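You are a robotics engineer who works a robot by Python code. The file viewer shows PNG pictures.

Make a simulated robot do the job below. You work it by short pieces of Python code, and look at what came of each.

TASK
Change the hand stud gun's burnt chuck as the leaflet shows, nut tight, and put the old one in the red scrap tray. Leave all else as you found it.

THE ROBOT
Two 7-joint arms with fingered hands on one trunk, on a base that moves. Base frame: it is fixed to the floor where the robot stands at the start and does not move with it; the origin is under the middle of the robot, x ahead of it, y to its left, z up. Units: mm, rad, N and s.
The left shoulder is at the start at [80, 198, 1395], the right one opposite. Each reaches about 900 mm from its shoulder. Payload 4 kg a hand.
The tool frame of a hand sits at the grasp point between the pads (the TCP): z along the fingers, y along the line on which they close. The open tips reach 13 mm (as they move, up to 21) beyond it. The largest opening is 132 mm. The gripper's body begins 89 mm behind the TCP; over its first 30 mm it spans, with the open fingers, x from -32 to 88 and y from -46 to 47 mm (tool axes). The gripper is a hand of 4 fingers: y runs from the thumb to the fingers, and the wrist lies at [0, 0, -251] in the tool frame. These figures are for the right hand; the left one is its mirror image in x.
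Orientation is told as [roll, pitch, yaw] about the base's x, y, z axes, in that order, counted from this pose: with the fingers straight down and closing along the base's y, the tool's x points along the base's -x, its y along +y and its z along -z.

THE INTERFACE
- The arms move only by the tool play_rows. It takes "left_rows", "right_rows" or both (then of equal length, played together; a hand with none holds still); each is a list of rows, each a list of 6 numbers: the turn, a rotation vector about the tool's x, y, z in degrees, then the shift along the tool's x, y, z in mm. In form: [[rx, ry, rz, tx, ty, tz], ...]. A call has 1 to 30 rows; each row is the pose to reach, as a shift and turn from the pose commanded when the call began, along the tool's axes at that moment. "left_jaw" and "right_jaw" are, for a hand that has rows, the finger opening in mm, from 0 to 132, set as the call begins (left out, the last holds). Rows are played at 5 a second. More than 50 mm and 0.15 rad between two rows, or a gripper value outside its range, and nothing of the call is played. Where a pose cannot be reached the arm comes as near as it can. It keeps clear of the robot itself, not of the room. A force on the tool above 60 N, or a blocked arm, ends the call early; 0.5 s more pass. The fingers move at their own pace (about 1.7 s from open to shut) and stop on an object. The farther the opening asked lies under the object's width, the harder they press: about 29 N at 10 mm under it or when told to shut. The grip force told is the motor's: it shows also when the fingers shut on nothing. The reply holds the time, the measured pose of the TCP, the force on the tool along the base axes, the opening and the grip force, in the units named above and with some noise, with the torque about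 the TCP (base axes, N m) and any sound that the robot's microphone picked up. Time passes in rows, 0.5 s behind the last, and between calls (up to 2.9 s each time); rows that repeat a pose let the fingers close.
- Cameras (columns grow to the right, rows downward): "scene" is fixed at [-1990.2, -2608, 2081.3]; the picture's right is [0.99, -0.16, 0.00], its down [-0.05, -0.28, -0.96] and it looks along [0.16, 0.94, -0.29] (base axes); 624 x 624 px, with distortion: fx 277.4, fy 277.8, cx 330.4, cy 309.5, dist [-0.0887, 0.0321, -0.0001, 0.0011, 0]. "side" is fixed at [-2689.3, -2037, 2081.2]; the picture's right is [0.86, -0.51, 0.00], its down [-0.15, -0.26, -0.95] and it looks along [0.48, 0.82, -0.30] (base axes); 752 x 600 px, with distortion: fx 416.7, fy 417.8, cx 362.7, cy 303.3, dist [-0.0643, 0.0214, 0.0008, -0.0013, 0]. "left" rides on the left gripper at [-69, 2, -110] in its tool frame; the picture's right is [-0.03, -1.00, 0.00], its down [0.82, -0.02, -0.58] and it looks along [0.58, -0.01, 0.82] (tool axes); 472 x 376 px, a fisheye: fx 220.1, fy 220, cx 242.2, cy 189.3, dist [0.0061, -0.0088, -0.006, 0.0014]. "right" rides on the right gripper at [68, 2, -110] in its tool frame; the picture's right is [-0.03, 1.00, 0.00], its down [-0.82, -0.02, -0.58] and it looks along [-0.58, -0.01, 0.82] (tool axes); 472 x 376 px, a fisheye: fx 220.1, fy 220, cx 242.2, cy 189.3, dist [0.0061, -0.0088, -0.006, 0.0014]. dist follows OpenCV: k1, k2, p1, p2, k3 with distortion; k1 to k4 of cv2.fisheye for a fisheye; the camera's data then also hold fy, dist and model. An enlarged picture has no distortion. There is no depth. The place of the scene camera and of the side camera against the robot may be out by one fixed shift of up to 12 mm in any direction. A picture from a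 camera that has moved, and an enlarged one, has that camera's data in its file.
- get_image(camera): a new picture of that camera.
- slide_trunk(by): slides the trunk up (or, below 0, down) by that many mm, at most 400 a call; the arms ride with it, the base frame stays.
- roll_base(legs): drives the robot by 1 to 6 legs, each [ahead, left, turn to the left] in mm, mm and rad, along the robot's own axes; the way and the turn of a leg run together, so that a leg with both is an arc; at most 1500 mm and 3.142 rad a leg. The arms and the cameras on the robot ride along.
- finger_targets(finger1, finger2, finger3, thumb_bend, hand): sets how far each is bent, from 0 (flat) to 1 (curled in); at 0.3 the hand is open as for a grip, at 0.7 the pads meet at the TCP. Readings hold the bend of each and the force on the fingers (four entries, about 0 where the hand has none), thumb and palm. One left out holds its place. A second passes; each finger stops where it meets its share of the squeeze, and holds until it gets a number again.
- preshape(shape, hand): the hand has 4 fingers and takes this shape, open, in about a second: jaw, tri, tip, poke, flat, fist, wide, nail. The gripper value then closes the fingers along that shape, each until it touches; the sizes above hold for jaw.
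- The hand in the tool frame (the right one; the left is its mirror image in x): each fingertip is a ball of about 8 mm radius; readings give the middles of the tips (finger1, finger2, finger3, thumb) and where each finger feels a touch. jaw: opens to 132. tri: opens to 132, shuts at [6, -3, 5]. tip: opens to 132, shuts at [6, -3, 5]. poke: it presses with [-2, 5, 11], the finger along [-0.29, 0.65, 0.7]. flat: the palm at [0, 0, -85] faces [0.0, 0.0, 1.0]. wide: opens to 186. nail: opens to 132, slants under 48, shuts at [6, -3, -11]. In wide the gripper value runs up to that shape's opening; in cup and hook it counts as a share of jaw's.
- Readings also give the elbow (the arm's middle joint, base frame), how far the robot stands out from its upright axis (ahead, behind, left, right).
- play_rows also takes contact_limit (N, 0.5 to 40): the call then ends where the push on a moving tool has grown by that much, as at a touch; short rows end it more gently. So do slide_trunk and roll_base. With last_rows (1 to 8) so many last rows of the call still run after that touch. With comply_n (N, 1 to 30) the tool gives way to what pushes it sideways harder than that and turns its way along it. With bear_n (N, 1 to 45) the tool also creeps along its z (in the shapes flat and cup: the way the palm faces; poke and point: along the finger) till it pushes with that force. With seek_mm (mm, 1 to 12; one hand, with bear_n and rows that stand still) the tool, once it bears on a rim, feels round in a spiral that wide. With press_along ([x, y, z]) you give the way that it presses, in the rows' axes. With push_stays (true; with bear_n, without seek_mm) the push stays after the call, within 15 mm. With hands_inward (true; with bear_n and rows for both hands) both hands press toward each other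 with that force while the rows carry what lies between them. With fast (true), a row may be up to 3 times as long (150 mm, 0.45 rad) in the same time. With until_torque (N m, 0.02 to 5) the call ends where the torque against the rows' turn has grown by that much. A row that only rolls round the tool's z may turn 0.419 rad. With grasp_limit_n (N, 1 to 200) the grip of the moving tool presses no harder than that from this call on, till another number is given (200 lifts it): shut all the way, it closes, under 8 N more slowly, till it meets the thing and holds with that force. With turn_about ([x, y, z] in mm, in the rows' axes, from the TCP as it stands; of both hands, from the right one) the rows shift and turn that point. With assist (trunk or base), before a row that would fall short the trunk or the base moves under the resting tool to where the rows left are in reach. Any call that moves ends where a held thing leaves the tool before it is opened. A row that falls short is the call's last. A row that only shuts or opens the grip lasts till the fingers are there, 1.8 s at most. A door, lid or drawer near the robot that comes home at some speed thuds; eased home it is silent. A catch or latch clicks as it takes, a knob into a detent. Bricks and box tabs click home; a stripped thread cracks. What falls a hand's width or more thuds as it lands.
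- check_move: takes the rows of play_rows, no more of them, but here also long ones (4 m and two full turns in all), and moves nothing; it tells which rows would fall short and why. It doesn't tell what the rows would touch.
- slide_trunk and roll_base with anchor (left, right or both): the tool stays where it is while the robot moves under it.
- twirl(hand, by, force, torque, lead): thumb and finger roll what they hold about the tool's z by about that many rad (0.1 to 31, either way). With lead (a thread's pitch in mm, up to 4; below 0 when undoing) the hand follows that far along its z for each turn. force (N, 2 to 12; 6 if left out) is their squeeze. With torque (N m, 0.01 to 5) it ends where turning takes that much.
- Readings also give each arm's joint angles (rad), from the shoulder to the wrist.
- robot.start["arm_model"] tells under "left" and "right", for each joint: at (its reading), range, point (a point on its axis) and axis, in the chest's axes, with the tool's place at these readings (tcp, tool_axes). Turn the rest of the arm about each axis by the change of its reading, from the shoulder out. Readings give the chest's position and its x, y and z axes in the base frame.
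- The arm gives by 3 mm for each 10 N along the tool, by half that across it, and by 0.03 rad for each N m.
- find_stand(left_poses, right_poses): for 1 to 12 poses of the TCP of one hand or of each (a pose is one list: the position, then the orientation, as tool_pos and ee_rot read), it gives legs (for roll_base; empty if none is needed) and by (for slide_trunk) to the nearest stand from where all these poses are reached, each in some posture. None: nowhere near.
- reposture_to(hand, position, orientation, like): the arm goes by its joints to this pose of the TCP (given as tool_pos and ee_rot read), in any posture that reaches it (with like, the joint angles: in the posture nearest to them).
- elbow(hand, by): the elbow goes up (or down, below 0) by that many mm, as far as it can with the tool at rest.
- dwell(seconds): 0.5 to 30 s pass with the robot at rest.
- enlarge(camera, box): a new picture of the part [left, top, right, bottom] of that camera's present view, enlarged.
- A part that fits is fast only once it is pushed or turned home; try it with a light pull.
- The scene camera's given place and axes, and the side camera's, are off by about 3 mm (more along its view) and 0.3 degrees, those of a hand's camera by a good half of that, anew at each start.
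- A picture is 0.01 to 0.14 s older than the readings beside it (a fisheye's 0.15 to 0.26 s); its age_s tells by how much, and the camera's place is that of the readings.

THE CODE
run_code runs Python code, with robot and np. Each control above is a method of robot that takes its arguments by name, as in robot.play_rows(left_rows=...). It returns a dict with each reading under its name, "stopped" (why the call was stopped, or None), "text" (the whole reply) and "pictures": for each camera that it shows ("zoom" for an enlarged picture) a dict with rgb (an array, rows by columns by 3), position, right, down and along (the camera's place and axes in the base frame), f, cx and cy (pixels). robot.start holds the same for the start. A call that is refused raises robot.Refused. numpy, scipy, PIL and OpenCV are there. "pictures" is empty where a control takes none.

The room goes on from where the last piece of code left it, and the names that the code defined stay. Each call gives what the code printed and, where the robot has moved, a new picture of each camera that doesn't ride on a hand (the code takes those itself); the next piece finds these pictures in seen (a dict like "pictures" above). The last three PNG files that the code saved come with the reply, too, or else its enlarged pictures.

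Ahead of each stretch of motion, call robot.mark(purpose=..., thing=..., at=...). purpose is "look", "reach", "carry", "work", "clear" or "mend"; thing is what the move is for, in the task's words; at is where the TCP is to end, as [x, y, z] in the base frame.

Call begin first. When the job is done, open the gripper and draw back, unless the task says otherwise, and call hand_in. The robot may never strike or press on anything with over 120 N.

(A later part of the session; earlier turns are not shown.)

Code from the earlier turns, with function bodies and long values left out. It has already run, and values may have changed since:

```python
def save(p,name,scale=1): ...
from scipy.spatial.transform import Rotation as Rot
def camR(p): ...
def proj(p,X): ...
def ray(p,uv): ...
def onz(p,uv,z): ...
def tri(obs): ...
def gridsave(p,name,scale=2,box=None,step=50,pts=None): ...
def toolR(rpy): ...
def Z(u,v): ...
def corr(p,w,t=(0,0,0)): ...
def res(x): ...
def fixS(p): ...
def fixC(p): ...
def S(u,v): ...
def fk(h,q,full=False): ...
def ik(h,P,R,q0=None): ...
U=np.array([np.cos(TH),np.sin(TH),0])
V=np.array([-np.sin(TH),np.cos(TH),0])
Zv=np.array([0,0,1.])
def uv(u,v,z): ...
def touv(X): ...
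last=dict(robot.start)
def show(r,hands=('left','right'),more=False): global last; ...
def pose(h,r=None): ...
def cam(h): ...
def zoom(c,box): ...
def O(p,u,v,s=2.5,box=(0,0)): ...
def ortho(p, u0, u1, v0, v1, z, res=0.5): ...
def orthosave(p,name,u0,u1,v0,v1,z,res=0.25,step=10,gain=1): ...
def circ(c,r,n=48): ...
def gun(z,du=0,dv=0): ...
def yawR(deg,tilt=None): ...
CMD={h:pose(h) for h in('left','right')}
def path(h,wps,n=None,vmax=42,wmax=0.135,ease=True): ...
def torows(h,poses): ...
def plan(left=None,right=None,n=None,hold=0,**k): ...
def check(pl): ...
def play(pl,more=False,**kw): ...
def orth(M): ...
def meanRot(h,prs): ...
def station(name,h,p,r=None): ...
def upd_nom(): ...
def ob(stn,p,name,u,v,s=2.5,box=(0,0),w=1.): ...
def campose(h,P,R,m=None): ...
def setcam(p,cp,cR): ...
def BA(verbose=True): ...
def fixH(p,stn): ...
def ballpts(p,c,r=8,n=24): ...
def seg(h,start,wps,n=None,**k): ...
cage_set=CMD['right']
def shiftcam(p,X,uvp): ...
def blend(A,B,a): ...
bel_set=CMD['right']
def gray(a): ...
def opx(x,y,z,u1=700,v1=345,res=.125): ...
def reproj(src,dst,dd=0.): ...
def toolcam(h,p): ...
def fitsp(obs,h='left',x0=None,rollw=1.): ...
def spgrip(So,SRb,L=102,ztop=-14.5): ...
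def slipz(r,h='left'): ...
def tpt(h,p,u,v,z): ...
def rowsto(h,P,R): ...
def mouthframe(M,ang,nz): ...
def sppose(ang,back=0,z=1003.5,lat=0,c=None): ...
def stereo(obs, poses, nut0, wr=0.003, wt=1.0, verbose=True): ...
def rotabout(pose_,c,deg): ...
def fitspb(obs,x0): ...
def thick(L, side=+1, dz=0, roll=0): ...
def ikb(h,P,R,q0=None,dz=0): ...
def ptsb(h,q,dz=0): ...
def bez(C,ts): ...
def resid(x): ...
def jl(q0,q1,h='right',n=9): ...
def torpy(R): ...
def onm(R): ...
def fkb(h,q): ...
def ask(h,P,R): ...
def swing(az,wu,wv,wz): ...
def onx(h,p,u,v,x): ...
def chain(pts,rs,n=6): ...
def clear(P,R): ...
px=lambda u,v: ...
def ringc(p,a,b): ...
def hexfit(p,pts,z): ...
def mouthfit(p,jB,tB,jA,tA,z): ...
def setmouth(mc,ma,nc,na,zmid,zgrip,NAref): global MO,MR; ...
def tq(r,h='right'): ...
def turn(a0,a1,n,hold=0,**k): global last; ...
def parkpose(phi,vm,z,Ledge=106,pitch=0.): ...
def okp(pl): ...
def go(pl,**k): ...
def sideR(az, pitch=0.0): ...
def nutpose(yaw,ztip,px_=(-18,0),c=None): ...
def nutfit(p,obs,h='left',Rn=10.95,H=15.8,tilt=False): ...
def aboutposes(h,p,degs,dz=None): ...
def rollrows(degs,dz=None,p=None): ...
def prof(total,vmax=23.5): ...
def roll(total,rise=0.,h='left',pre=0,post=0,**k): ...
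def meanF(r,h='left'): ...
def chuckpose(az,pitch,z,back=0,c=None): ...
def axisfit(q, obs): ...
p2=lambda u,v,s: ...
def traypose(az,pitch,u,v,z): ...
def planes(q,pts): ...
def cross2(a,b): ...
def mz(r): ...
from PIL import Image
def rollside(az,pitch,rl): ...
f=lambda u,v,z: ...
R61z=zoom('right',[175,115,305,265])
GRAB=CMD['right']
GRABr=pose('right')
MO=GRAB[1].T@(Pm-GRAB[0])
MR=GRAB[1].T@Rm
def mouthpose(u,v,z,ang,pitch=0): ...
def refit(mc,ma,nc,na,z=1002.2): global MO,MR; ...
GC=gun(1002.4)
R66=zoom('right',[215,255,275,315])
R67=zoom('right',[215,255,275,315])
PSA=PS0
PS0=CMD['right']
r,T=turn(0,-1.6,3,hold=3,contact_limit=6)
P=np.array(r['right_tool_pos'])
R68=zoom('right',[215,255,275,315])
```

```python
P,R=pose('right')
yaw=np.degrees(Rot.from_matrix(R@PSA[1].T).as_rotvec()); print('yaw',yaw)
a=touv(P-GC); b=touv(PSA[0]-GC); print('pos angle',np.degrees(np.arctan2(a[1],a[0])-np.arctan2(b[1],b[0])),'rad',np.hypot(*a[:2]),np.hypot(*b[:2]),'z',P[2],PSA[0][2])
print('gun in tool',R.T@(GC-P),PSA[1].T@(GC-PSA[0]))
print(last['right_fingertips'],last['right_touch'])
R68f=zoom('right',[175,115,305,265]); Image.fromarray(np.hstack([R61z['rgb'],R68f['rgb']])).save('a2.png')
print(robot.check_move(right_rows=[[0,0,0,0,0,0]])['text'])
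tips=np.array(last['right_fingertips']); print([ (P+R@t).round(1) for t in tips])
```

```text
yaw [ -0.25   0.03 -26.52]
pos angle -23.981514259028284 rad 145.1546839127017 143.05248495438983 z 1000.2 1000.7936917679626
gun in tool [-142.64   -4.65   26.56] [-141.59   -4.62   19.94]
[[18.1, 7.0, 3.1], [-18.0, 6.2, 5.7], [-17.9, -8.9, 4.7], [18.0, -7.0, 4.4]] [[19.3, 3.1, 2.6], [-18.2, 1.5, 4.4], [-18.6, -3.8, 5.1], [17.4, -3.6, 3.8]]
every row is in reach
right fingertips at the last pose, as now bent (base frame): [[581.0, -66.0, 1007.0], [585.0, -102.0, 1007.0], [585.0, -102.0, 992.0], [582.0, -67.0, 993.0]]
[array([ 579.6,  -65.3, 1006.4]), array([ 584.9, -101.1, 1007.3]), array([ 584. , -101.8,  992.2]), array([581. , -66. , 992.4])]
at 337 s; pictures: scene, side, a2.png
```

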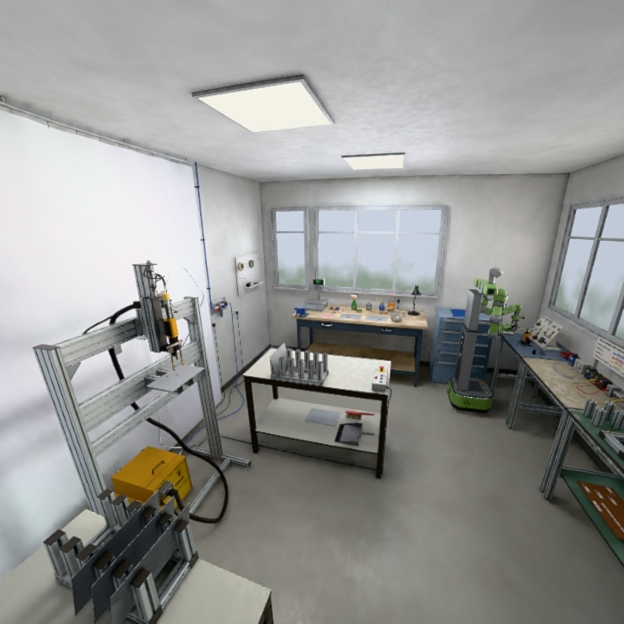

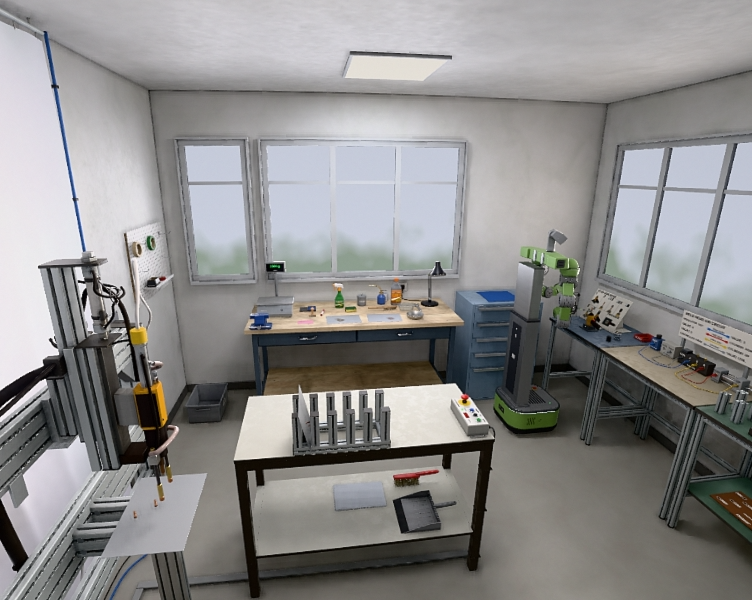

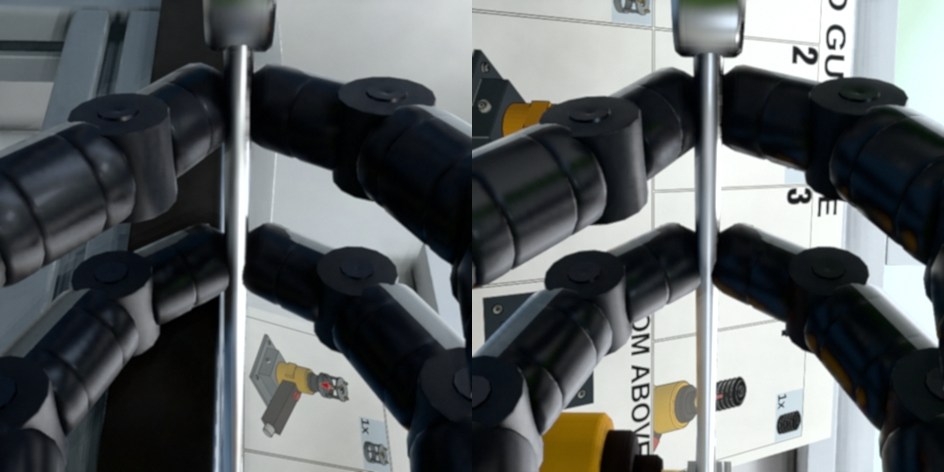

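```python
NA=-38.2
A=rotabout(PSA,GC,-22.2); A=(np.r_[A[0][:2],CMD['right'][0][2]],A[1])
d=U*np.cos(np.radians(NA))+V*np.sin(np.radians(NA))
A=(A[0]-d*1.0,A[1])
ps=[blend(CMD['right'],A,.5),A]+[(A[0]-d*b,A[1]) for b in (3,8,14,21,29)]
robot.mark(purpose='clear',thing='spanner off the nut',at=[float(x) for x in ps[-1][0]])
r=go({'right':ps},contact_limit=12)
print(tq(r), r['right_joint angles'])
R69=zoom('right',[215,255,275,315]); Image.fromarray(R69['rgb']).resize((944,944),Image.BICUBIC).save('a2.png')
```

```text
7 rows: every row is in reach
t 339.5 stopped: None
right pos [562.2, -61.5, 999.0] uv [542.09 161.2  999.  ] rot [1.579, -0.044, -1.429] F [-0.1, 0.1, -1.5] M [0.09, 0.04, 0.01] open 1.4 grip 29.2
  | right_touch: [[18.4, 3.1, 3.8], [-18.0, 0.9, 5.1], [-18.7, -4.0, 4.1], [17.4, -2.8, 4.7]]
   err [ 2.62  0.45 -1.2 ] [-0.05 -0.08 -0.47]
(np.float64(0.02098373158506362), array([ 0.18, -1.49, -0.1 ])) [-1.157, -0.593, 0.552, 1.623, 1.381, 0.723, -1.805]
at 340 s; pictures: scene, side, a2.png
```

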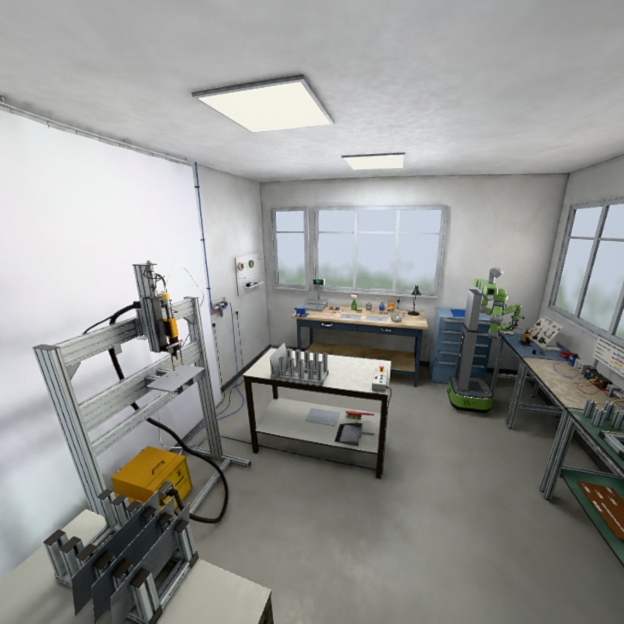

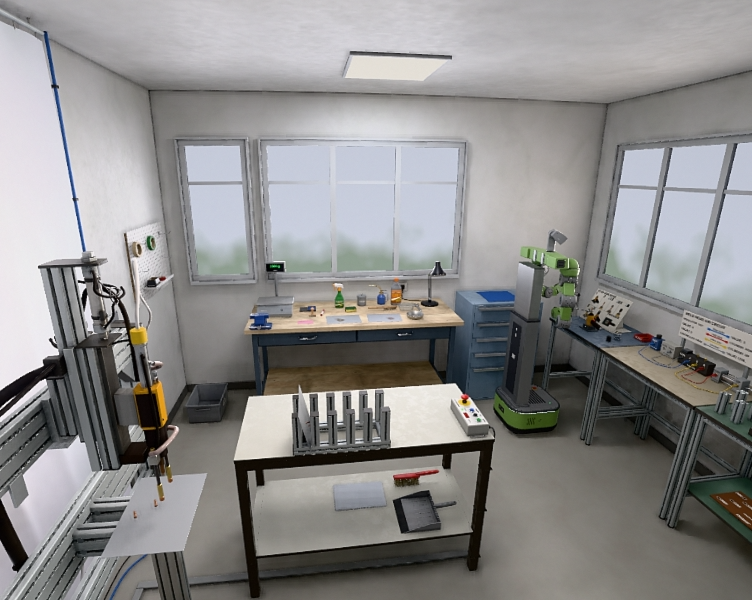

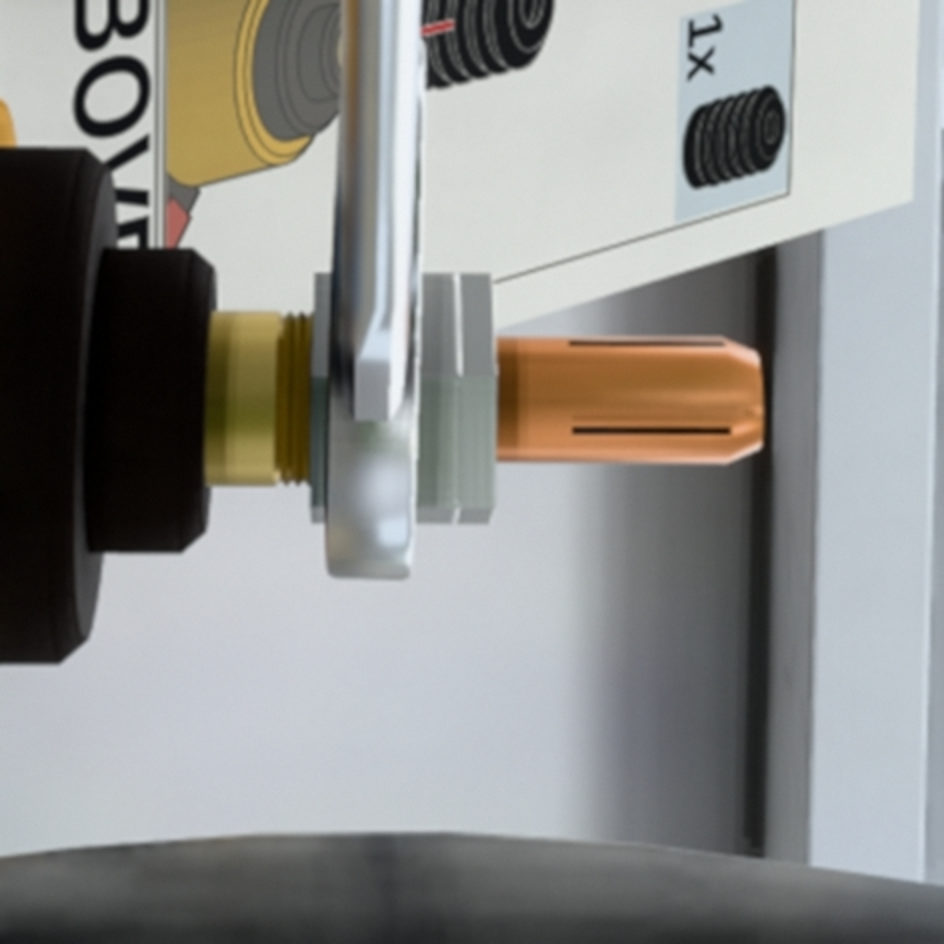

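```python
CP=np.array(last['chest position']); CR=np.array(last['chest axes']).T
MO=MO+np.array([-0.3,0,2.7]); MR=Rot.from_euler('y',np.radians(1.0)).as_matrix()@MR; print(MO,MR)
print(touv(CMD['right'][0]+CMD['right'][1]@MO))
wps=[mouthpose(603,92,978,-23),mouthpose(590,132,905,-4),mouthpose(591,141,868,0.5),mouthpose(591,141,852,0.5)]
pl=plan(right=wps); okp(pl)
qq=np.array(last['right_joint angles'])
for P,R in pl['right']:
    qq,e=ikb('right',P,R,qq); print('  ',touv(P).round(),touv(P+R@MO).round(),qq.round(2),round(e,1),ptsb('right',qq)[3].round())
print(touv(GRAB[0]),touv(GRABr[0]))
```

```text
[-141.54   -4.     22.5 ] [[-0.93  0.35 -0.04]
 [-0.04  0.01  1.  ]
 [ 0.35  0.93  0.01]]
[ 632.47   51.65 1002.44]
8 rows: every row is in reach
   [531. 163. 999.] [ 628.   57. 1001.] [-1.16 -0.61  0.55  1.64  1.38  0.68 -1.78] 0.0 [ 201. -255. 1033.]
   [509. 170. 991.] [615.  73. 993.] [-1.17 -0.64  0.51  1.67  1.36  0.58 -1.69] 0.0 [ 196. -268. 1034.]
   [486. 174. 976.] [603.  91. 979.] [-1.14 -0.63  0.41  1.73  1.24  0.41 -1.48] 0.0 [ 188. -282. 1033.]
   [469. 173. 955.] [596. 106. 957.] [-1.06 -0.53  0.14  1.84  0.76  0.22 -0.9 ] 0.0 [ 174. -289. 1026.]
   [456. 172. 925.] [590. 122. 927.] [-0.94 -0.66  0.41  1.56 -0.48  0.34  0.26] 0.0 [ 165. -278. 1036.]
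   [451. 170. 889.] [590. 135. 891.] [-0.8  -0.62  0.43  1.39 -0.96  0.61  0.54] 0.0 [ 164. -256. 1032.]
   [450. 169. 860.] [591. 141. 862.] [-0.73 -0.54  0.38  1.28 -1.06  0.76  0.51] 0.0 [ 172. -241. 1024.]
   [450. 169. 850.] [591. 141. 852.] [-0.73 -0.51  0.35  1.24 -1.03  0.78  0.47] 0.0 [ 176. -237. 1022.]
[448.63 169.84 842.09] [449.77 168.71 844.7 ]
at 340 s; pictures: scene, side
```

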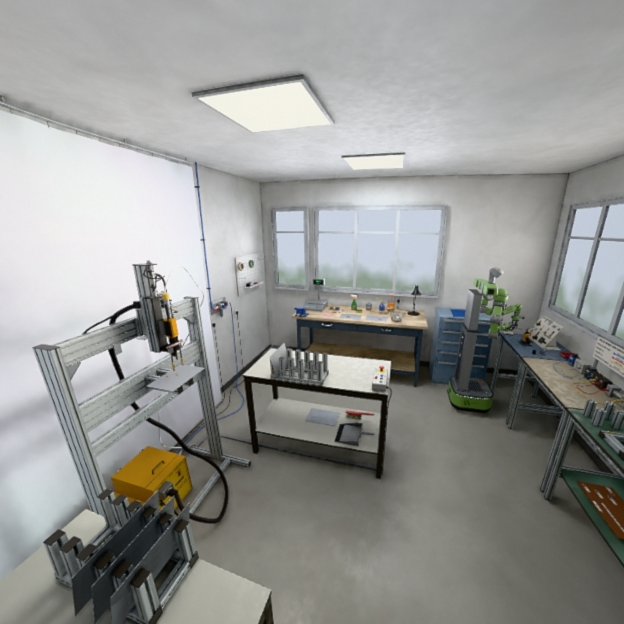

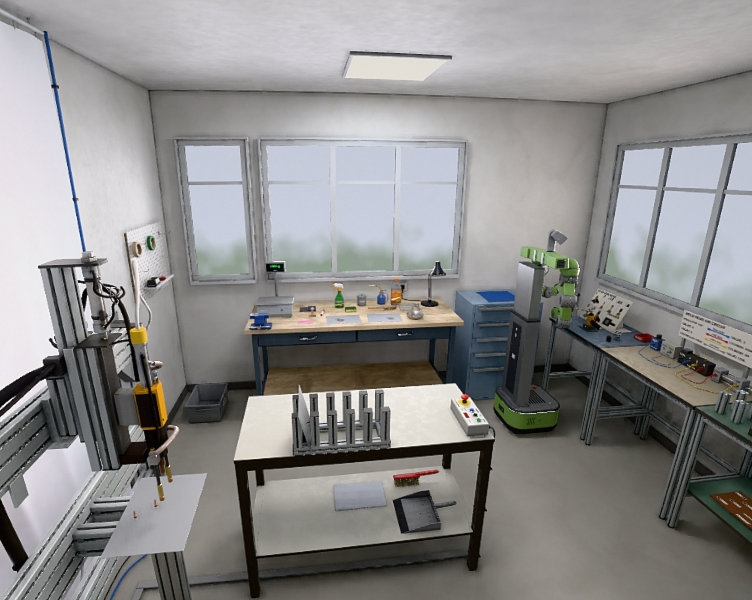

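```python
wps=[mouthpose(602,92,978,-23),mouthpose(588.5,132,905,-4),mouthpose(589.5,141,870,1.0),mouthpose(589.5,141,856,1.0)]
robot.mark(purpose='carry',thing='spanner back to the bench',at=[float(x) for x in wps[-1][0]-Zv*10])
r=go(plan(right=wps,n=11))
print(r['right_joint angles'])
R70=zoom('right',[185,120,305,315]); Image.fromarray(R70['rgb']).resize((944,944),Image.BICUBIC).save('a2.png')
L70=cam('left'); Image.fromarray(L70['rgb']).resize((944,752),Image.LANCZOS).save('a1.png')
```

```text
11 rows: every row is in reach
t 342.3 stopped: None
right pos [479.2, -18.5, 853.4] uv [448.91 168.67 853.4 ] rot [1.576, -0.046, -0.751] F [-0.8, 0.6, -2.3] M [0.08, 0.06, -0.02] open 1.4 grip 29.4
  | right_touch: [[18.9, 3.2, 3.5], [-17.6, 1.5, 4.1], [-19.2, -4.0, 5.3], [17.7, -3.1, 4.2]]
   err [ 0.25  0.92 -0.36] [-0.23 -0.03 -0.43]
[-0.74, -0.302, -0.103, 1.55, -1.075, 0.735, 0.543]
at 342 s; pictures: scene, side, a2.png, a1.png
```

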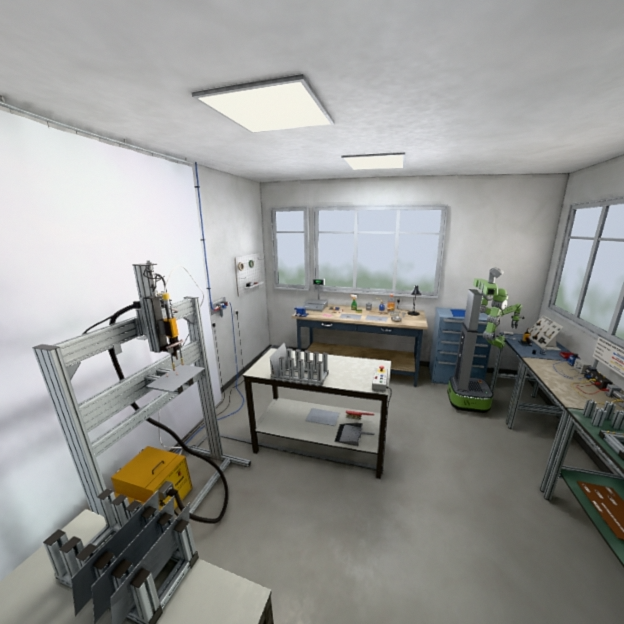

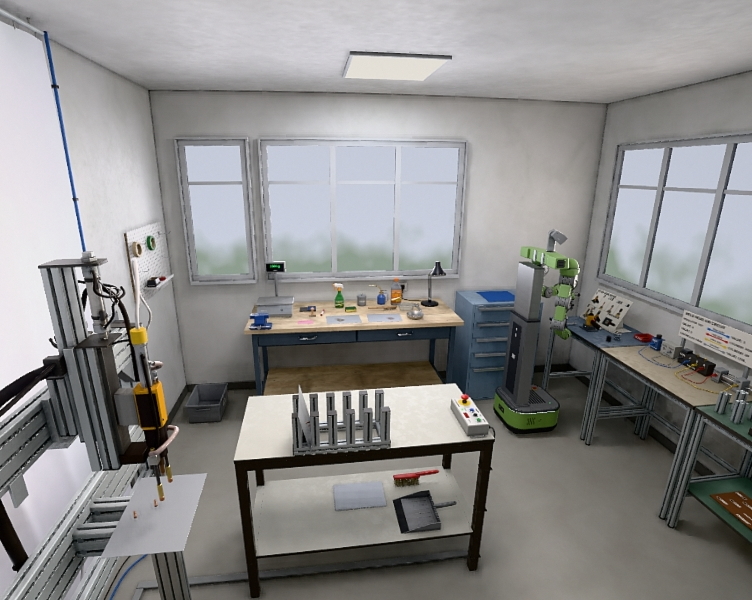

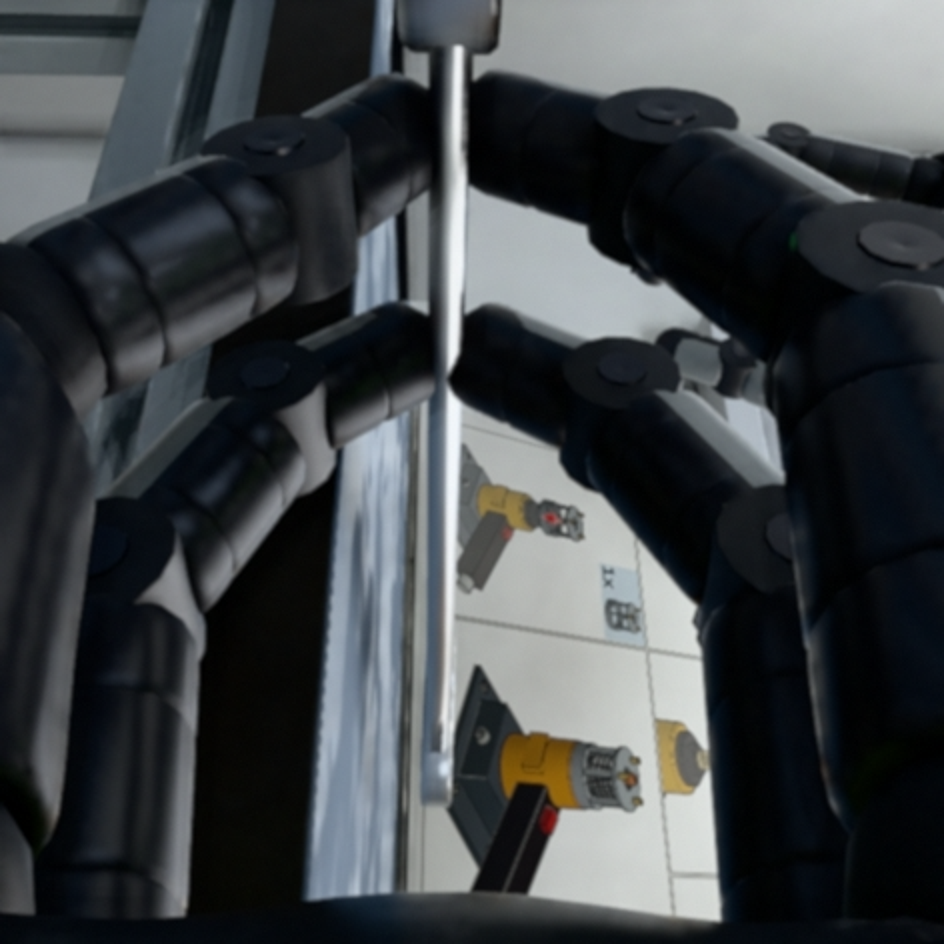

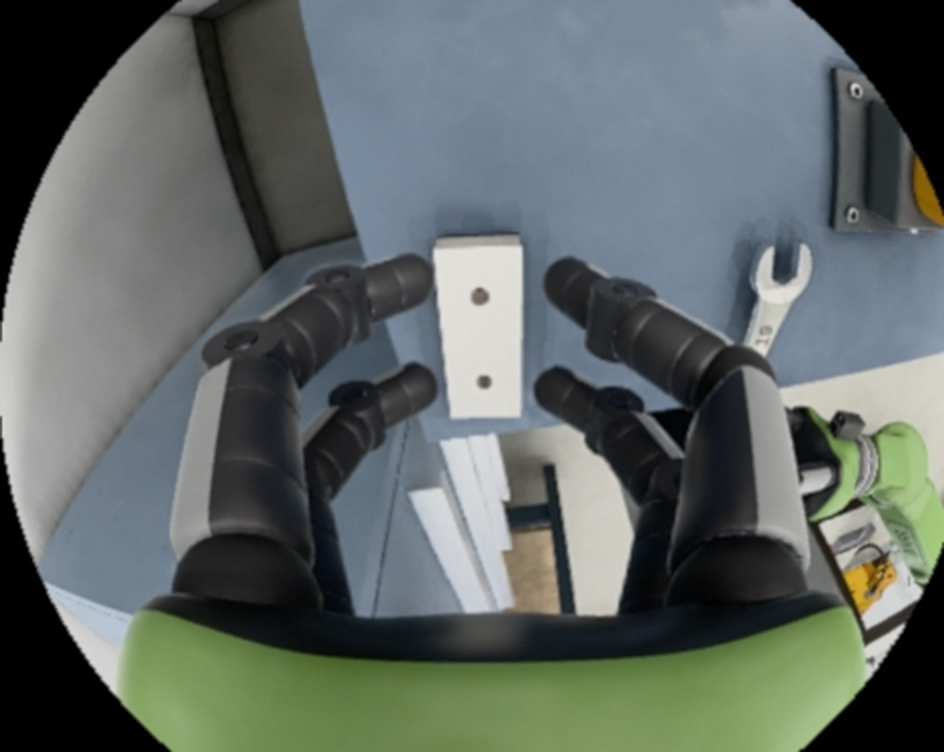

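```python
P0,R0=CMD['right']
r=go({'right':[(P0-Zv*z,R0) for z in (3,5.5,7.5,9,10.5,12)]},contact_limit=2.5)
R71=zoom('right',[185,120,305,315]); Image.fromarray(R71['rgb']).resize((944,944),Image.BICUBIC).save('a2.png')
```

```text
6 rows: every row is in reach
t 344.4 stopped: stopped in row 6 (right hand): the force on the tool changed by as much as was asked; the commanded pose now lies on the row's line, as far along as the tool got
right pos [480.3, -18.7, 842.3] uv [450.01 168.91 842.3 ] rot [1.576, -0.052, -0.751] F [0.5, -0.2, 0.3] M [0.04, 0.03, -0.01] open 1.4 grip 28.6
  | right_touch: [[18.9, 2.6, 3.8], [-18.0, 1.0, 4.0], [-18.7, -3.9, 5.0], [17.8, -3.3, 3.8]]
at 344 s; pictures: scene, side, a2.png
```

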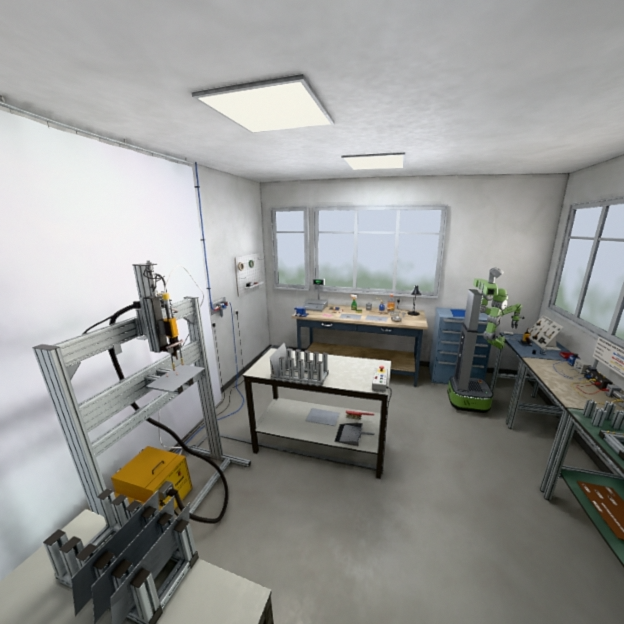

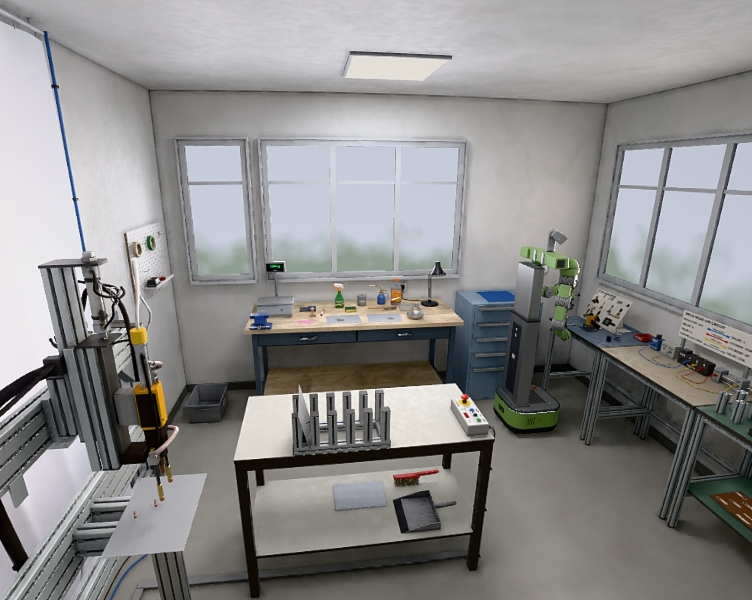

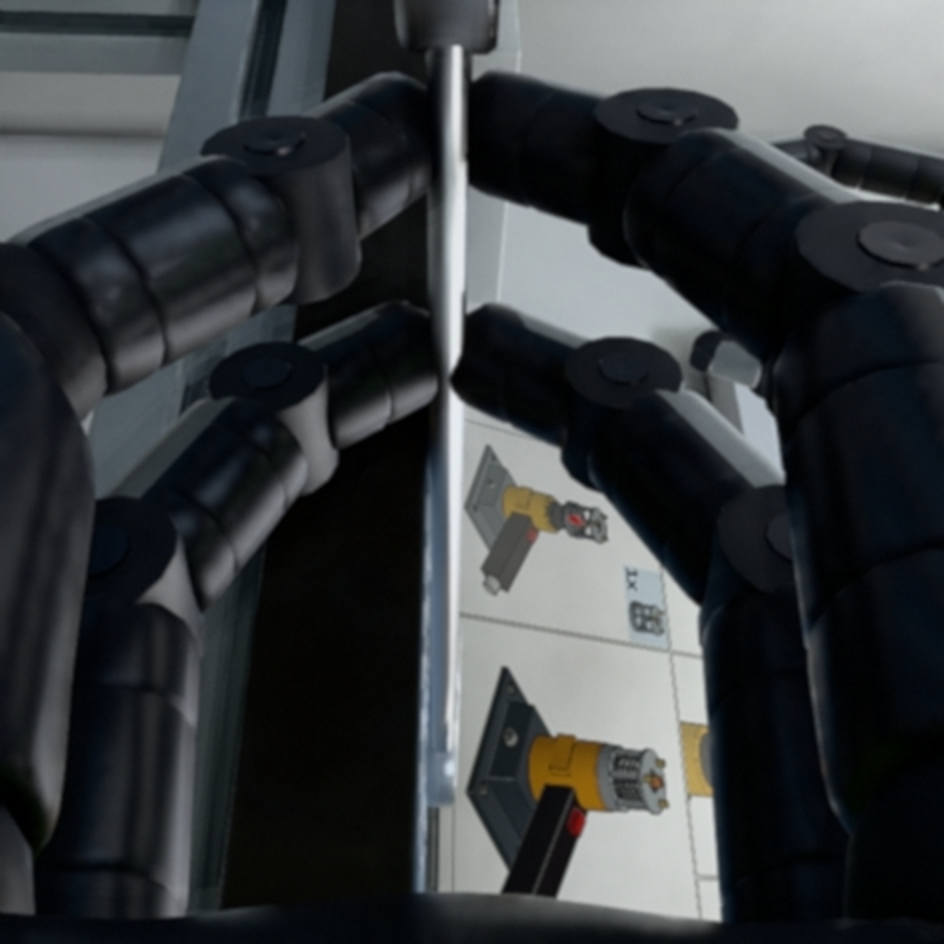

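```python
P0,R0=CMD['right']
ps=[(P0,R0)]*3+[(P0-R0[:,2]*b+Zv*0.5,R0) for b in (6,20,36,44)]
robot.mark(purpose='clear',thing='spanner',at=[float(x) for x in ps[-1][0]])
r=go({'right':ps},right_jaw=34)
qn=np.array(r['right_joint angles']); print(qn)
CP=np.array(last['chest position']); CR=np.array(last['chest axes']).T; print(CP)
R72=cam('right'); Image.fromarray(R72['rgb']).resize((944,752),Image.LANCZOS).save('a2.png')
print(bel_set, cage_set)
for yaw,q0 in((0,[-0.1,-0.3,1.2,0.9,2.3,2.3,0.5]),(0,[-0.1,-0.3,1.2,0.9,-0.84,-2.3,-2.6]),(180,[-0.1,-0.3,1.2,0.9,-0.84,-2.3,0.5]),(90,[-0.1,-0.3,1.2,0.9,-0.84,-2.3,-1.]),(-90,[-0.1,-0.3,1.2,0.9,-0.84,-2.3,2.])):
    print('yaw',yaw)
    qq=np.array(q0)
    for P,dz in((uv(641.6,-232,950),0),(uv(641.6,-232,869),0),(uv(737,-215,854),71),(gun(1075),71),(gun(980),71)):
        qq,e=ikb('right',P,yawR(yaw),qq,dz); print('  ',touv(P).round(),qq.round(2),round(e,1))
        if P[2]==950: jl(qn,qq)
```

```text
7 rows: every row is in reach
t 347.3 stopped: None
right pos [450.6, -51.7, 842.3] uv [435.42 126.98 842.3 ] rot [1.578, -0.047, -0.75] F [-0.6, 0.0, 0.3] M [0.0, 0.03, 0.01] open 33.6 grip 0.1
   err [ 0.61 -0.64 -0.27] [0.28 0.13 0.06]
[-0.59 -0.37 -0.12  1.57 -1.22  0.91  0.54]
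[ 141.5  -50.8 1339.5]
(array([ 501.53, -462.53,  868.8 ]), array([[-0.92,  0.38, -0.  ],
       [ 0.38,  0.92,  0.  ],
       [ 0.  , -0.  , -1.  ]])) (array([ 596.1 , -484.28,  853.5 ]), array([[-0.92,  0.39,  0.  ],
       [ 0.39,  0.92,  0.  ],
       [ 0.  ,  0.  , -1.  ]]))
yaw 0
   [ 642. -232.  950.] [ 0.11 -0.3   1.37  0.84  2.17  2.48  0.5 ] 0.0
dev 189 [(435, 128, 843), (531, 90, 972), (608, -17, 1075), (646, -163, 1123), (647, -298, 1105), (630, -379, 1040), (619, -385, 964), (624, -326, 924), (642, -232, 950)]
   [ 642. -232.  869.] [ 0.11 -0.26  1.13  0.89  2.36  2.2   0.69] 0.0
   [ 737. -215.  854.] [0.06 0.34 0.56 0.56 2.6  1.76 0.98] 0.0
   [ 654.   32. 1075.] [-0.47  0.05  1.36  0.52  2.15  2.51  1.06] 0.0
   [654.  32. 980.] [-0.48  0.03  1.11  0.64  2.36  2.22  1.26] 0.0
yaw 0
   [ 642. -232.  950.] [ 0.11 -0.38  1.65  0.52  0.81 -2.25 -0.87] 0.0
dev 198 [(435, 128, 843), (568, 91, 836), (670, 26, 827), (729, -48, 816), (750, -111, 810), (743, -155, 817), (717, -183, 843), (681, -205, 889), (642, -232, 950)]
   [ 642. -232.  869.] [ 0.11 -0.35  1.43  0.56  0.67 -2.01 -1.01] 0.0
   [ 737. -215.  854.] [ 0.06  0.32  0.73  0.33  0.5  -1.65 -1.13] 0.0
   [ 654.   32. 1075.] [-0.47  0.05  1.56  0.21  0.84 -2.3  -0.25] 0.0
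   [654.  32. 980.] [-0.48 -0.    1.35  0.31  0.68 -2.04 -0.41] 0.0
yaw 180
   [ 642. -232.  950.] [ 0.11 -0.38  1.65  0.53  0.81 -2.25  2.28] 0.0
dev 197 [(435, 128, 843), (568, 91, 836), (670, 26, 827), (729, -48, 816), (750, -111, 810), (743, -155, 817), (717, -183, 843), (681, -205, 889), (642, -232, 950)]
   [ 642. -232.  869.] [ 0.11 -0.35  1.43  0.56  0.67 -2.01  2.13] 0.0
   [ 737. -215.  854.] [ 0.06  0.32  0.73  0.33  0.5  -1.65  2.02] 0.0
   [ 654.   32. 1075.] [-0.48  0.06  1.65  0.05  0.78 -2.2   2.83] 0.0
   [654.  32. 980.] [-0.48  0.01  1.44  0.15  0.64 -1.95  2.69] 0.0
yaw 90
   [ 642. -232.  950.] [ 0.11 -0.32  1.44  0.78  0.93 -2.43 -2.32] 0.0
dev 191 [(435, 128, 843), (571, 89, 839), (671, 20, 831), (726, -54, 819), (743, -113, 810), (732, -151, 816), (706, -175, 843), (674, -198, 890), (642, -232, 950)]
   [ 642. -232.  869.] [ 0.11 -0.29  1.2   0.82  0.75 -2.16 -2.49] 0.0
   [ 737. -215.  854.] [ 0.05  0.33  0.6   0.51  0.53 -1.73 -2.66] 0.0
   [ 654.   32. 1075.] [-0.48  0.04  1.45  0.4   0.92 -2.42 -1.74] 0.0
   [654.  32. 980.] [-0.48  0.01  1.22  0.5   0.74 -2.14 -1.92] 0.0
yaw -90
   [ 642. -232.  950.] [ 0.11 -0.33  1.46  0.75  0.92 -2.41  0.81] 0.0
dev 192 [(435, 128, 843), (571, 89, 839), (671, 20, 830), (727, -54, 819), (743, -113, 811), (733, -152, 816), (707, -176, 843), (675, -199, 890), (642, -232, 950)]
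   [ 642. -232.  869.] [ 0.11 -0.29  1.22  0.8   0.74 -2.15  0.64] 0.0
   [ 737. -215.  854.] [ 0.06  0.33  0.62  0.49  0.53 -1.72  0.48] 0.0
   [ 654.   32. 1075.] [-0.47  0.04  1.54  0.25  0.86 -2.32  1.33] 0.0
   [654.  32. 980.] [-0.47 -0.    1.33  0.35  0.69 -2.06  1.17] 0.0
at 347 s; pictures: scene, side, a2.png
```

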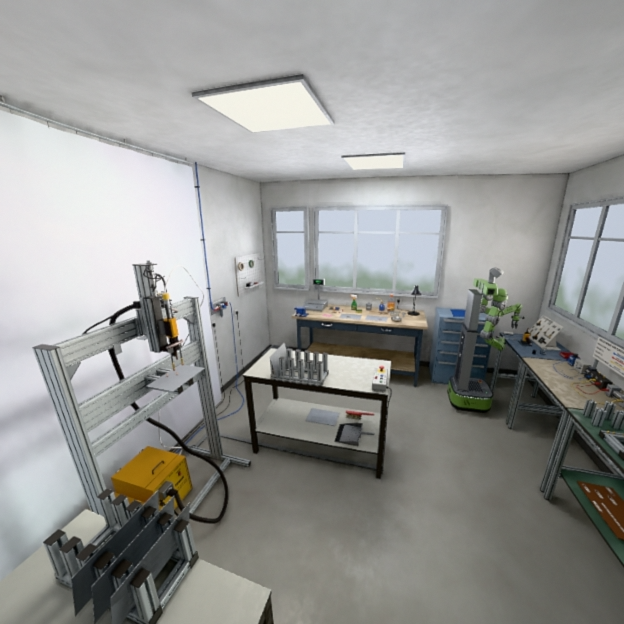

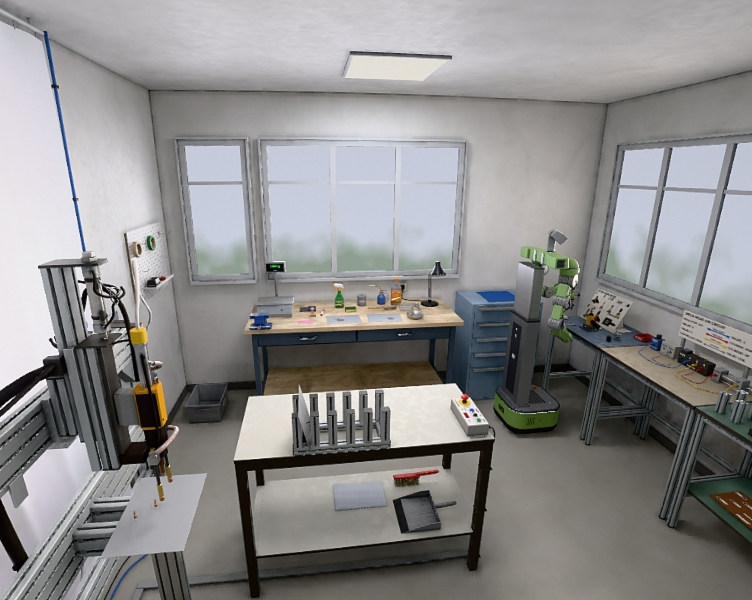

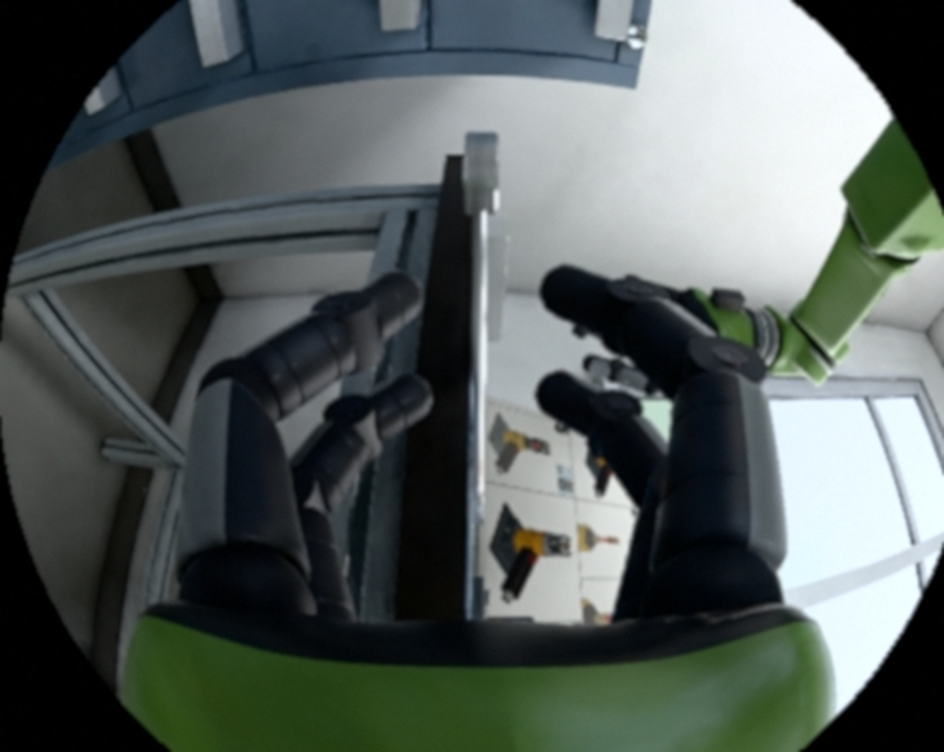

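```python
def trace(h,ps,qq,dz=0):
    for P,R in ps:
        qq,e=ikb(h,P,R,qq,dz); print('  ',touv(P).round(),qq.round(2),round(e,1),'elbow',ptsb(h,qq,dz)[3].round(),'wrist',touv(P-251*R[:,2]).round())
    return qq
BPRE=(bel_set[0]+Zv*62,bel_set[1]); print(touv(BPRE[0]))
cands={'A':[(uv(455,112,930),rollside(54,-3,-75)),(uv(520,65,990),rollside(20,5,-40)),(uv(575,-70,985),rollside(-8,40,-10)),(uv(628,-200,960),rollside(-3,78,0)),BPRE],
       'B':[(uv(465,100,935),rollside(48,-3,-70)),(uv(530,20,975),rollside(8,12,-30)),(uv(590,-120,970),rollside(-12,52,-8)),(uv(632,-215,955),rollside(-3,82,0)),BPRE]}
for k,w in cands.items():
    pl=plan(right=w); print(k); okp(pl); trace('right',pl['right'],qn)
```

```text
[ 641.6 -232.   930.8]
A
Traceback (most recent call last):
  File "code172", line 10, in <module>
    pl=plan(right=w); print(k); okp(pl); trace('right',pl['right'],qn)
                                ~~~^^^^
  File "code110", line 4, in okp
    t=robot.check_move(**{h+'_rows':[[float(x) for x in row] for row in torows(h,ps)] for h,ps in pl.items()})['text']
      ~~~~~~~~~~~~~~~~^^^^^^^^^^^^^^^^^^^^^^^^^^^^^^^^^^^^^^^^^^^^^^^^^^^^^^^^^^^^^^^^^^^^^^^^^^^^^^^^^^^^^^^^
Refused: the rows must be a list of 1 to 30 entries
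at 347 s; pictures: none, as the robot has not moved
```

```python
print(np.degrees(Rot.from_matrix(rollside(0,90,-180).T@yawR(0)).magnitude()), np.degrees(Rot.from_matrix(CMD['right'][1].T@yawR(0)).magnitude()))
cands={'A':[(uv(455,112,930),rollside(54,-3,-97)),(uv(520,65,990),rollside(20,5,-112)),(uv(575,-70,985),rollside(-8,40,-150)),(uv(628,-200,960),rollside(-3,78,-175)),BPRE],
       'B':[(uv(465,100,935),rollside(48,-3,-100)),(uv(530,20,975),rollside(8,12,-120)),(uv(590,-120,970),rollside(-12,52,-158)),(uv(632,-215,955),rollside(-3,82,-178)),BPRE],
       'C':[(uv(465,100,935),rollside(48,-3,-95)),(uv(530,20,975),rollside(8,12,-100)),(uv(590,-120,970),rollside(-35,45,-130)),(uv(632,-215,955),rollside(-50,80,-132)),BPRE]}
for k,w in cands.items():
    pl=plan(right=w,wmax=0.145); print(k,len(pl['right']))
    if len(pl['right'])<=30: okp(pl)
    trace('right',pl['right'][1::2],qn)
```

```text
5.723560770593321e-15 91.57695486329955
A 23
23 rows: right hand would fall short: row 12, 13, 14, 15, 16, 17, 18, 19, 20, 21, 22, 23 (row 12: joint 2, 7 at its end (1 is at the shoulder); short by 17.0 mm and 0.105 rad; another posture of the arm reaches the last pose; with assist the robot looks for a place from which the rows are in reach)
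   [442. 122. 882.] [-0.7  -0.47 -0.09  1.73 -0.99  0.67  0.48] 0.0 elbow [ 126. -276. 1029.] wrist [ 331. -103.  877.]
   [463. 107. 943.] [-0.98 -0.74  0.26  1.79  0.31  0.36 -0.63] 0.0 elbow [ 140. -321. 1051.] wrist [299. -84. 937.]
   [492.  89. 976.] [-1.16 -1.04  0.82  1.59  1.17  0.66 -1.7 ] 0.0 elbow [ 171. -324. 1084.] wrist [287. -55. 988.]
   [520.  65. 990.] [-1.25 -1.05  0.98  1.52  1.3   1.05 -2.14] 0.0 elbow [ 191. -304. 1086.] wrist [ 285.  -21. 1012.]
   [539.  30. 989.] [-1.11 -1.14  1.07  1.65  1.69  1.05 -2.66] 0.0 elbow [ 172. -304. 1100.] wrist [ 308.  -30. 1066.]
   [556. -17. 988.] [-1.   -1.14  1.1   1.67  1.82  1.19 -2.99] 27.6 elbow [ 163. -293. 1101.] wrist [ 339.  -40. 1111.]
   [573. -64. 985.] [-0.94 -1.14  1.33  1.31  1.72  1.28 -2.99] 89.8 elbow [ 178. -259. 1112.] wrist [ 379.  -44. 1143.]
   [ 591. -109.  981.] [-0.75 -1.14  1.65  0.79  1.79  1.04 -2.99] 156.8 elbow [ 200. -216. 1141.] wrist [ 434.  -98. 1176.]
   [ 609. -155.  973.] [-0.47 -1.14  1.65  0.62  1.78  0.62 -2.99] 222.2 elbow [ 194. -207. 1141.] wrist [ 499. -152. 1199.]
   [ 627. -196.  961.] [ 0.02 -0.75  1.65  1.    0.69 -2.06 -0.74] 0.0 elbow [ 269. -189. 1141.] wrist [ 569. -194. 1206.]
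   [ 640. -228.  936.] [ 0.1  -0.4   1.54  0.69  0.81 -2.25 -0.84] 0.0 elbow [ 330. -198. 1147.] wrist [ 633. -228. 1187.]
B 23
23 rows: right hand would fall short: row 12, 13, 14, 15, 16, 17, 18, 19, 20, 21, 22, 23 (row 12: joint 2, 7 at its end (1 is at the shoulder); short by 9.0 mm and 0.052 rad; another posture of the arm reaches the last pose; with assist the robot looks for a place from which the rows are in reach)
   [445. 119. 881.] [-0.71 -0.48 -0.09  1.74 -0.94  0.65  0.44] 0.0 elbow [ 126. -277. 1029.] wrist [ 329. -103.  877.]
   [466.  99. 936.] [-0.99 -0.7   0.18  1.79  0.36  0.44 -0.74] 0.0 elbow [ 143. -322. 1047.] wrist [296. -86. 925.]
   [489.  74. 958.] [-1.17 -0.98  0.66  1.68  1.21  0.69 -1.76] 0.0 elbow [ 168. -334. 1075.] wrist [281. -65. 976.]
   [513.  45. 972.] [-1.25 -1.03  0.85  1.65  1.41  1.06 -2.25] 0.0 elbow [ 185. -322. 1082.] wrist [ 280.  -37. 1013.]
   [535.  11. 975.] [-1.19 -1.06  0.98  1.62  1.51  1.26 -2.6 ] 0.0 elbow [ 184. -304. 1088.] wrist [ 295.  -21. 1042.]
   [555. -33. 974.] [-0.96 -1.14  1.05  1.72  1.85  1.17 -2.99] 18.1 elbow [ 153. -298. 1099.] wrist [ 337.  -51. 1096.]
   [574. -82. 972.] [-0.87 -1.14  1.11  1.54  1.83  1.15 -2.99] 94.8 elbow [ 151. -282. 1101.] wrist [ 388.  -76. 1141.]
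   [ 593. -126.  970.] [-0.72 -1.14  1.65  0.77  1.8   1.08 -2.99] 157.7 elbow [ 199. -215. 1141.] wrist [ 447.  -97. 1172.]
   [ 609. -166.  966.] [-0.46 -1.14  1.65  0.61  1.78  0.65 -2.99] 223.0 elbow [ 194. -207. 1141.] wrist [ 505. -154. 1194.]
   [ 625. -202.  959.] [ 0.03 -0.75  1.65  0.99  0.69 -2.06 -0.74] 0.0 elbow [ 269. -190. 1141.] wrist [ 570. -199. 1204.]
   [ 640. -229.  937.] [ 0.1  -0.41  1.54  0.69  0.81 -2.25 -0.84] 0.0 elbow [ 330. -199. 1147.] wrist [ 633. -228. 1188.]
C 33
   [445. 119. 881.] [-0.71 -0.47 -0.09  1.73 -0.94  0.65  0.46] 0.0 elbow [ 126. -277. 1029.] wrist [ 329. -103.  876.]
   [467.  98. 937.] [-1.   -0.73  0.24  1.76  0.42  0.45 -0.71] 0.0 elbow [ 145. -323. 1049.] wrist [295. -85. 927.]
   [492.  71. 960.] [-1.2  -0.95  0.63  1.69  1.22  0.76 -1.62] 0.0 elbow [ 173. -333. 1071.] wrist [279. -61. 976.]
   [517.  39. 973.] [-1.26 -0.98  0.79  1.68  1.4   1.14 -2.03] 0.0 elbow [ 188. -318. 1075.] wrist [ 280.  -31. 1013.]
   [540.   2. 975.] [-1.18 -1.    0.94  1.66  1.54  1.37 -2.35] 0.0 elbow [ 186. -296. 1079.] wrist [ 301.  -12. 1052.]
   [560. -44. 974.] [-0.99 -1.03  1.1   1.65  1.74  1.52 -2.72] 0.0 elbow [ 176. -270. 1089.] wrist [ 344.  -13. 1099.]
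   [578. -92. 972.] [-0.78 -1.11  1.43  1.42  1.83  1.68 -2.99] 0.0 elbow [ 185. -233. 1117.] wrist [ 402.  -16. 1133.]
   [ 598. -138.  968.] [-0.61 -1.14  1.65  1.15  1.93  1.66 -2.99] 37.1 elbow [ 197. -212. 1141.] wrist [ 470.  -44. 1163.]
   [ 620. -189.  961.] [-0.39 -1.07  1.65  1.08  2.14  1.6  -2.99] 88.1 elbow [ 205. -199. 1138.] wrist [ 543. -122. 1191.]
   [ 632. -216.  954.] [-0.28 -0.86  1.65  0.84  2.27  1.66 -2.99] 134.4 elbow [ 246. -184. 1137.] wrist [ 604. -183. 1202.]
   [ 635. -221.  949.] [-0.36 -1.05  1.65  0.93  2.26  1.44 -2.99] 179.4 elbow [ 210. -196. 1138.] wrist [ 607. -196. 1198.]
   [ 638. -225.  945.] [-0.42 -1.14  1.65  0.9   2.21  1.24 -2.99] 221.0 elbow [ 193. -205. 1141.] wrist [ 612. -208. 1194.]
   [ 639. -228.  940.] [-0.44 -1.14  1.65  0.74  2.13  1.02 -2.99] 259.5 elbow [ 193. -206. 1141.] wrist [ 618. -218. 1190.]
   [ 641. -230.  937.] [-0.36 -1.14  1.65  0.57  1.98  0.7  -2.99] 292.0 elbow [ 192. -203. 1141.] wrist [ 626. -226. 1187.]
   [ 641. -232.  933.] [ 0.06 -0.83  1.65  0.04  1.61  0.07 -2.99] 310.8 elbow [ 252. -190. 1138.] wrist [ 634. -230. 1184.]
   [ 642. -232.  931.] [ 0.11 -0.39  1.65  0.48  0.75 -2.16 -0.89] 0.0 elbow [ 336. -200. 1167.] wrist [ 641. -232. 1182.]
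at 347 s; pictures: scene, side
```

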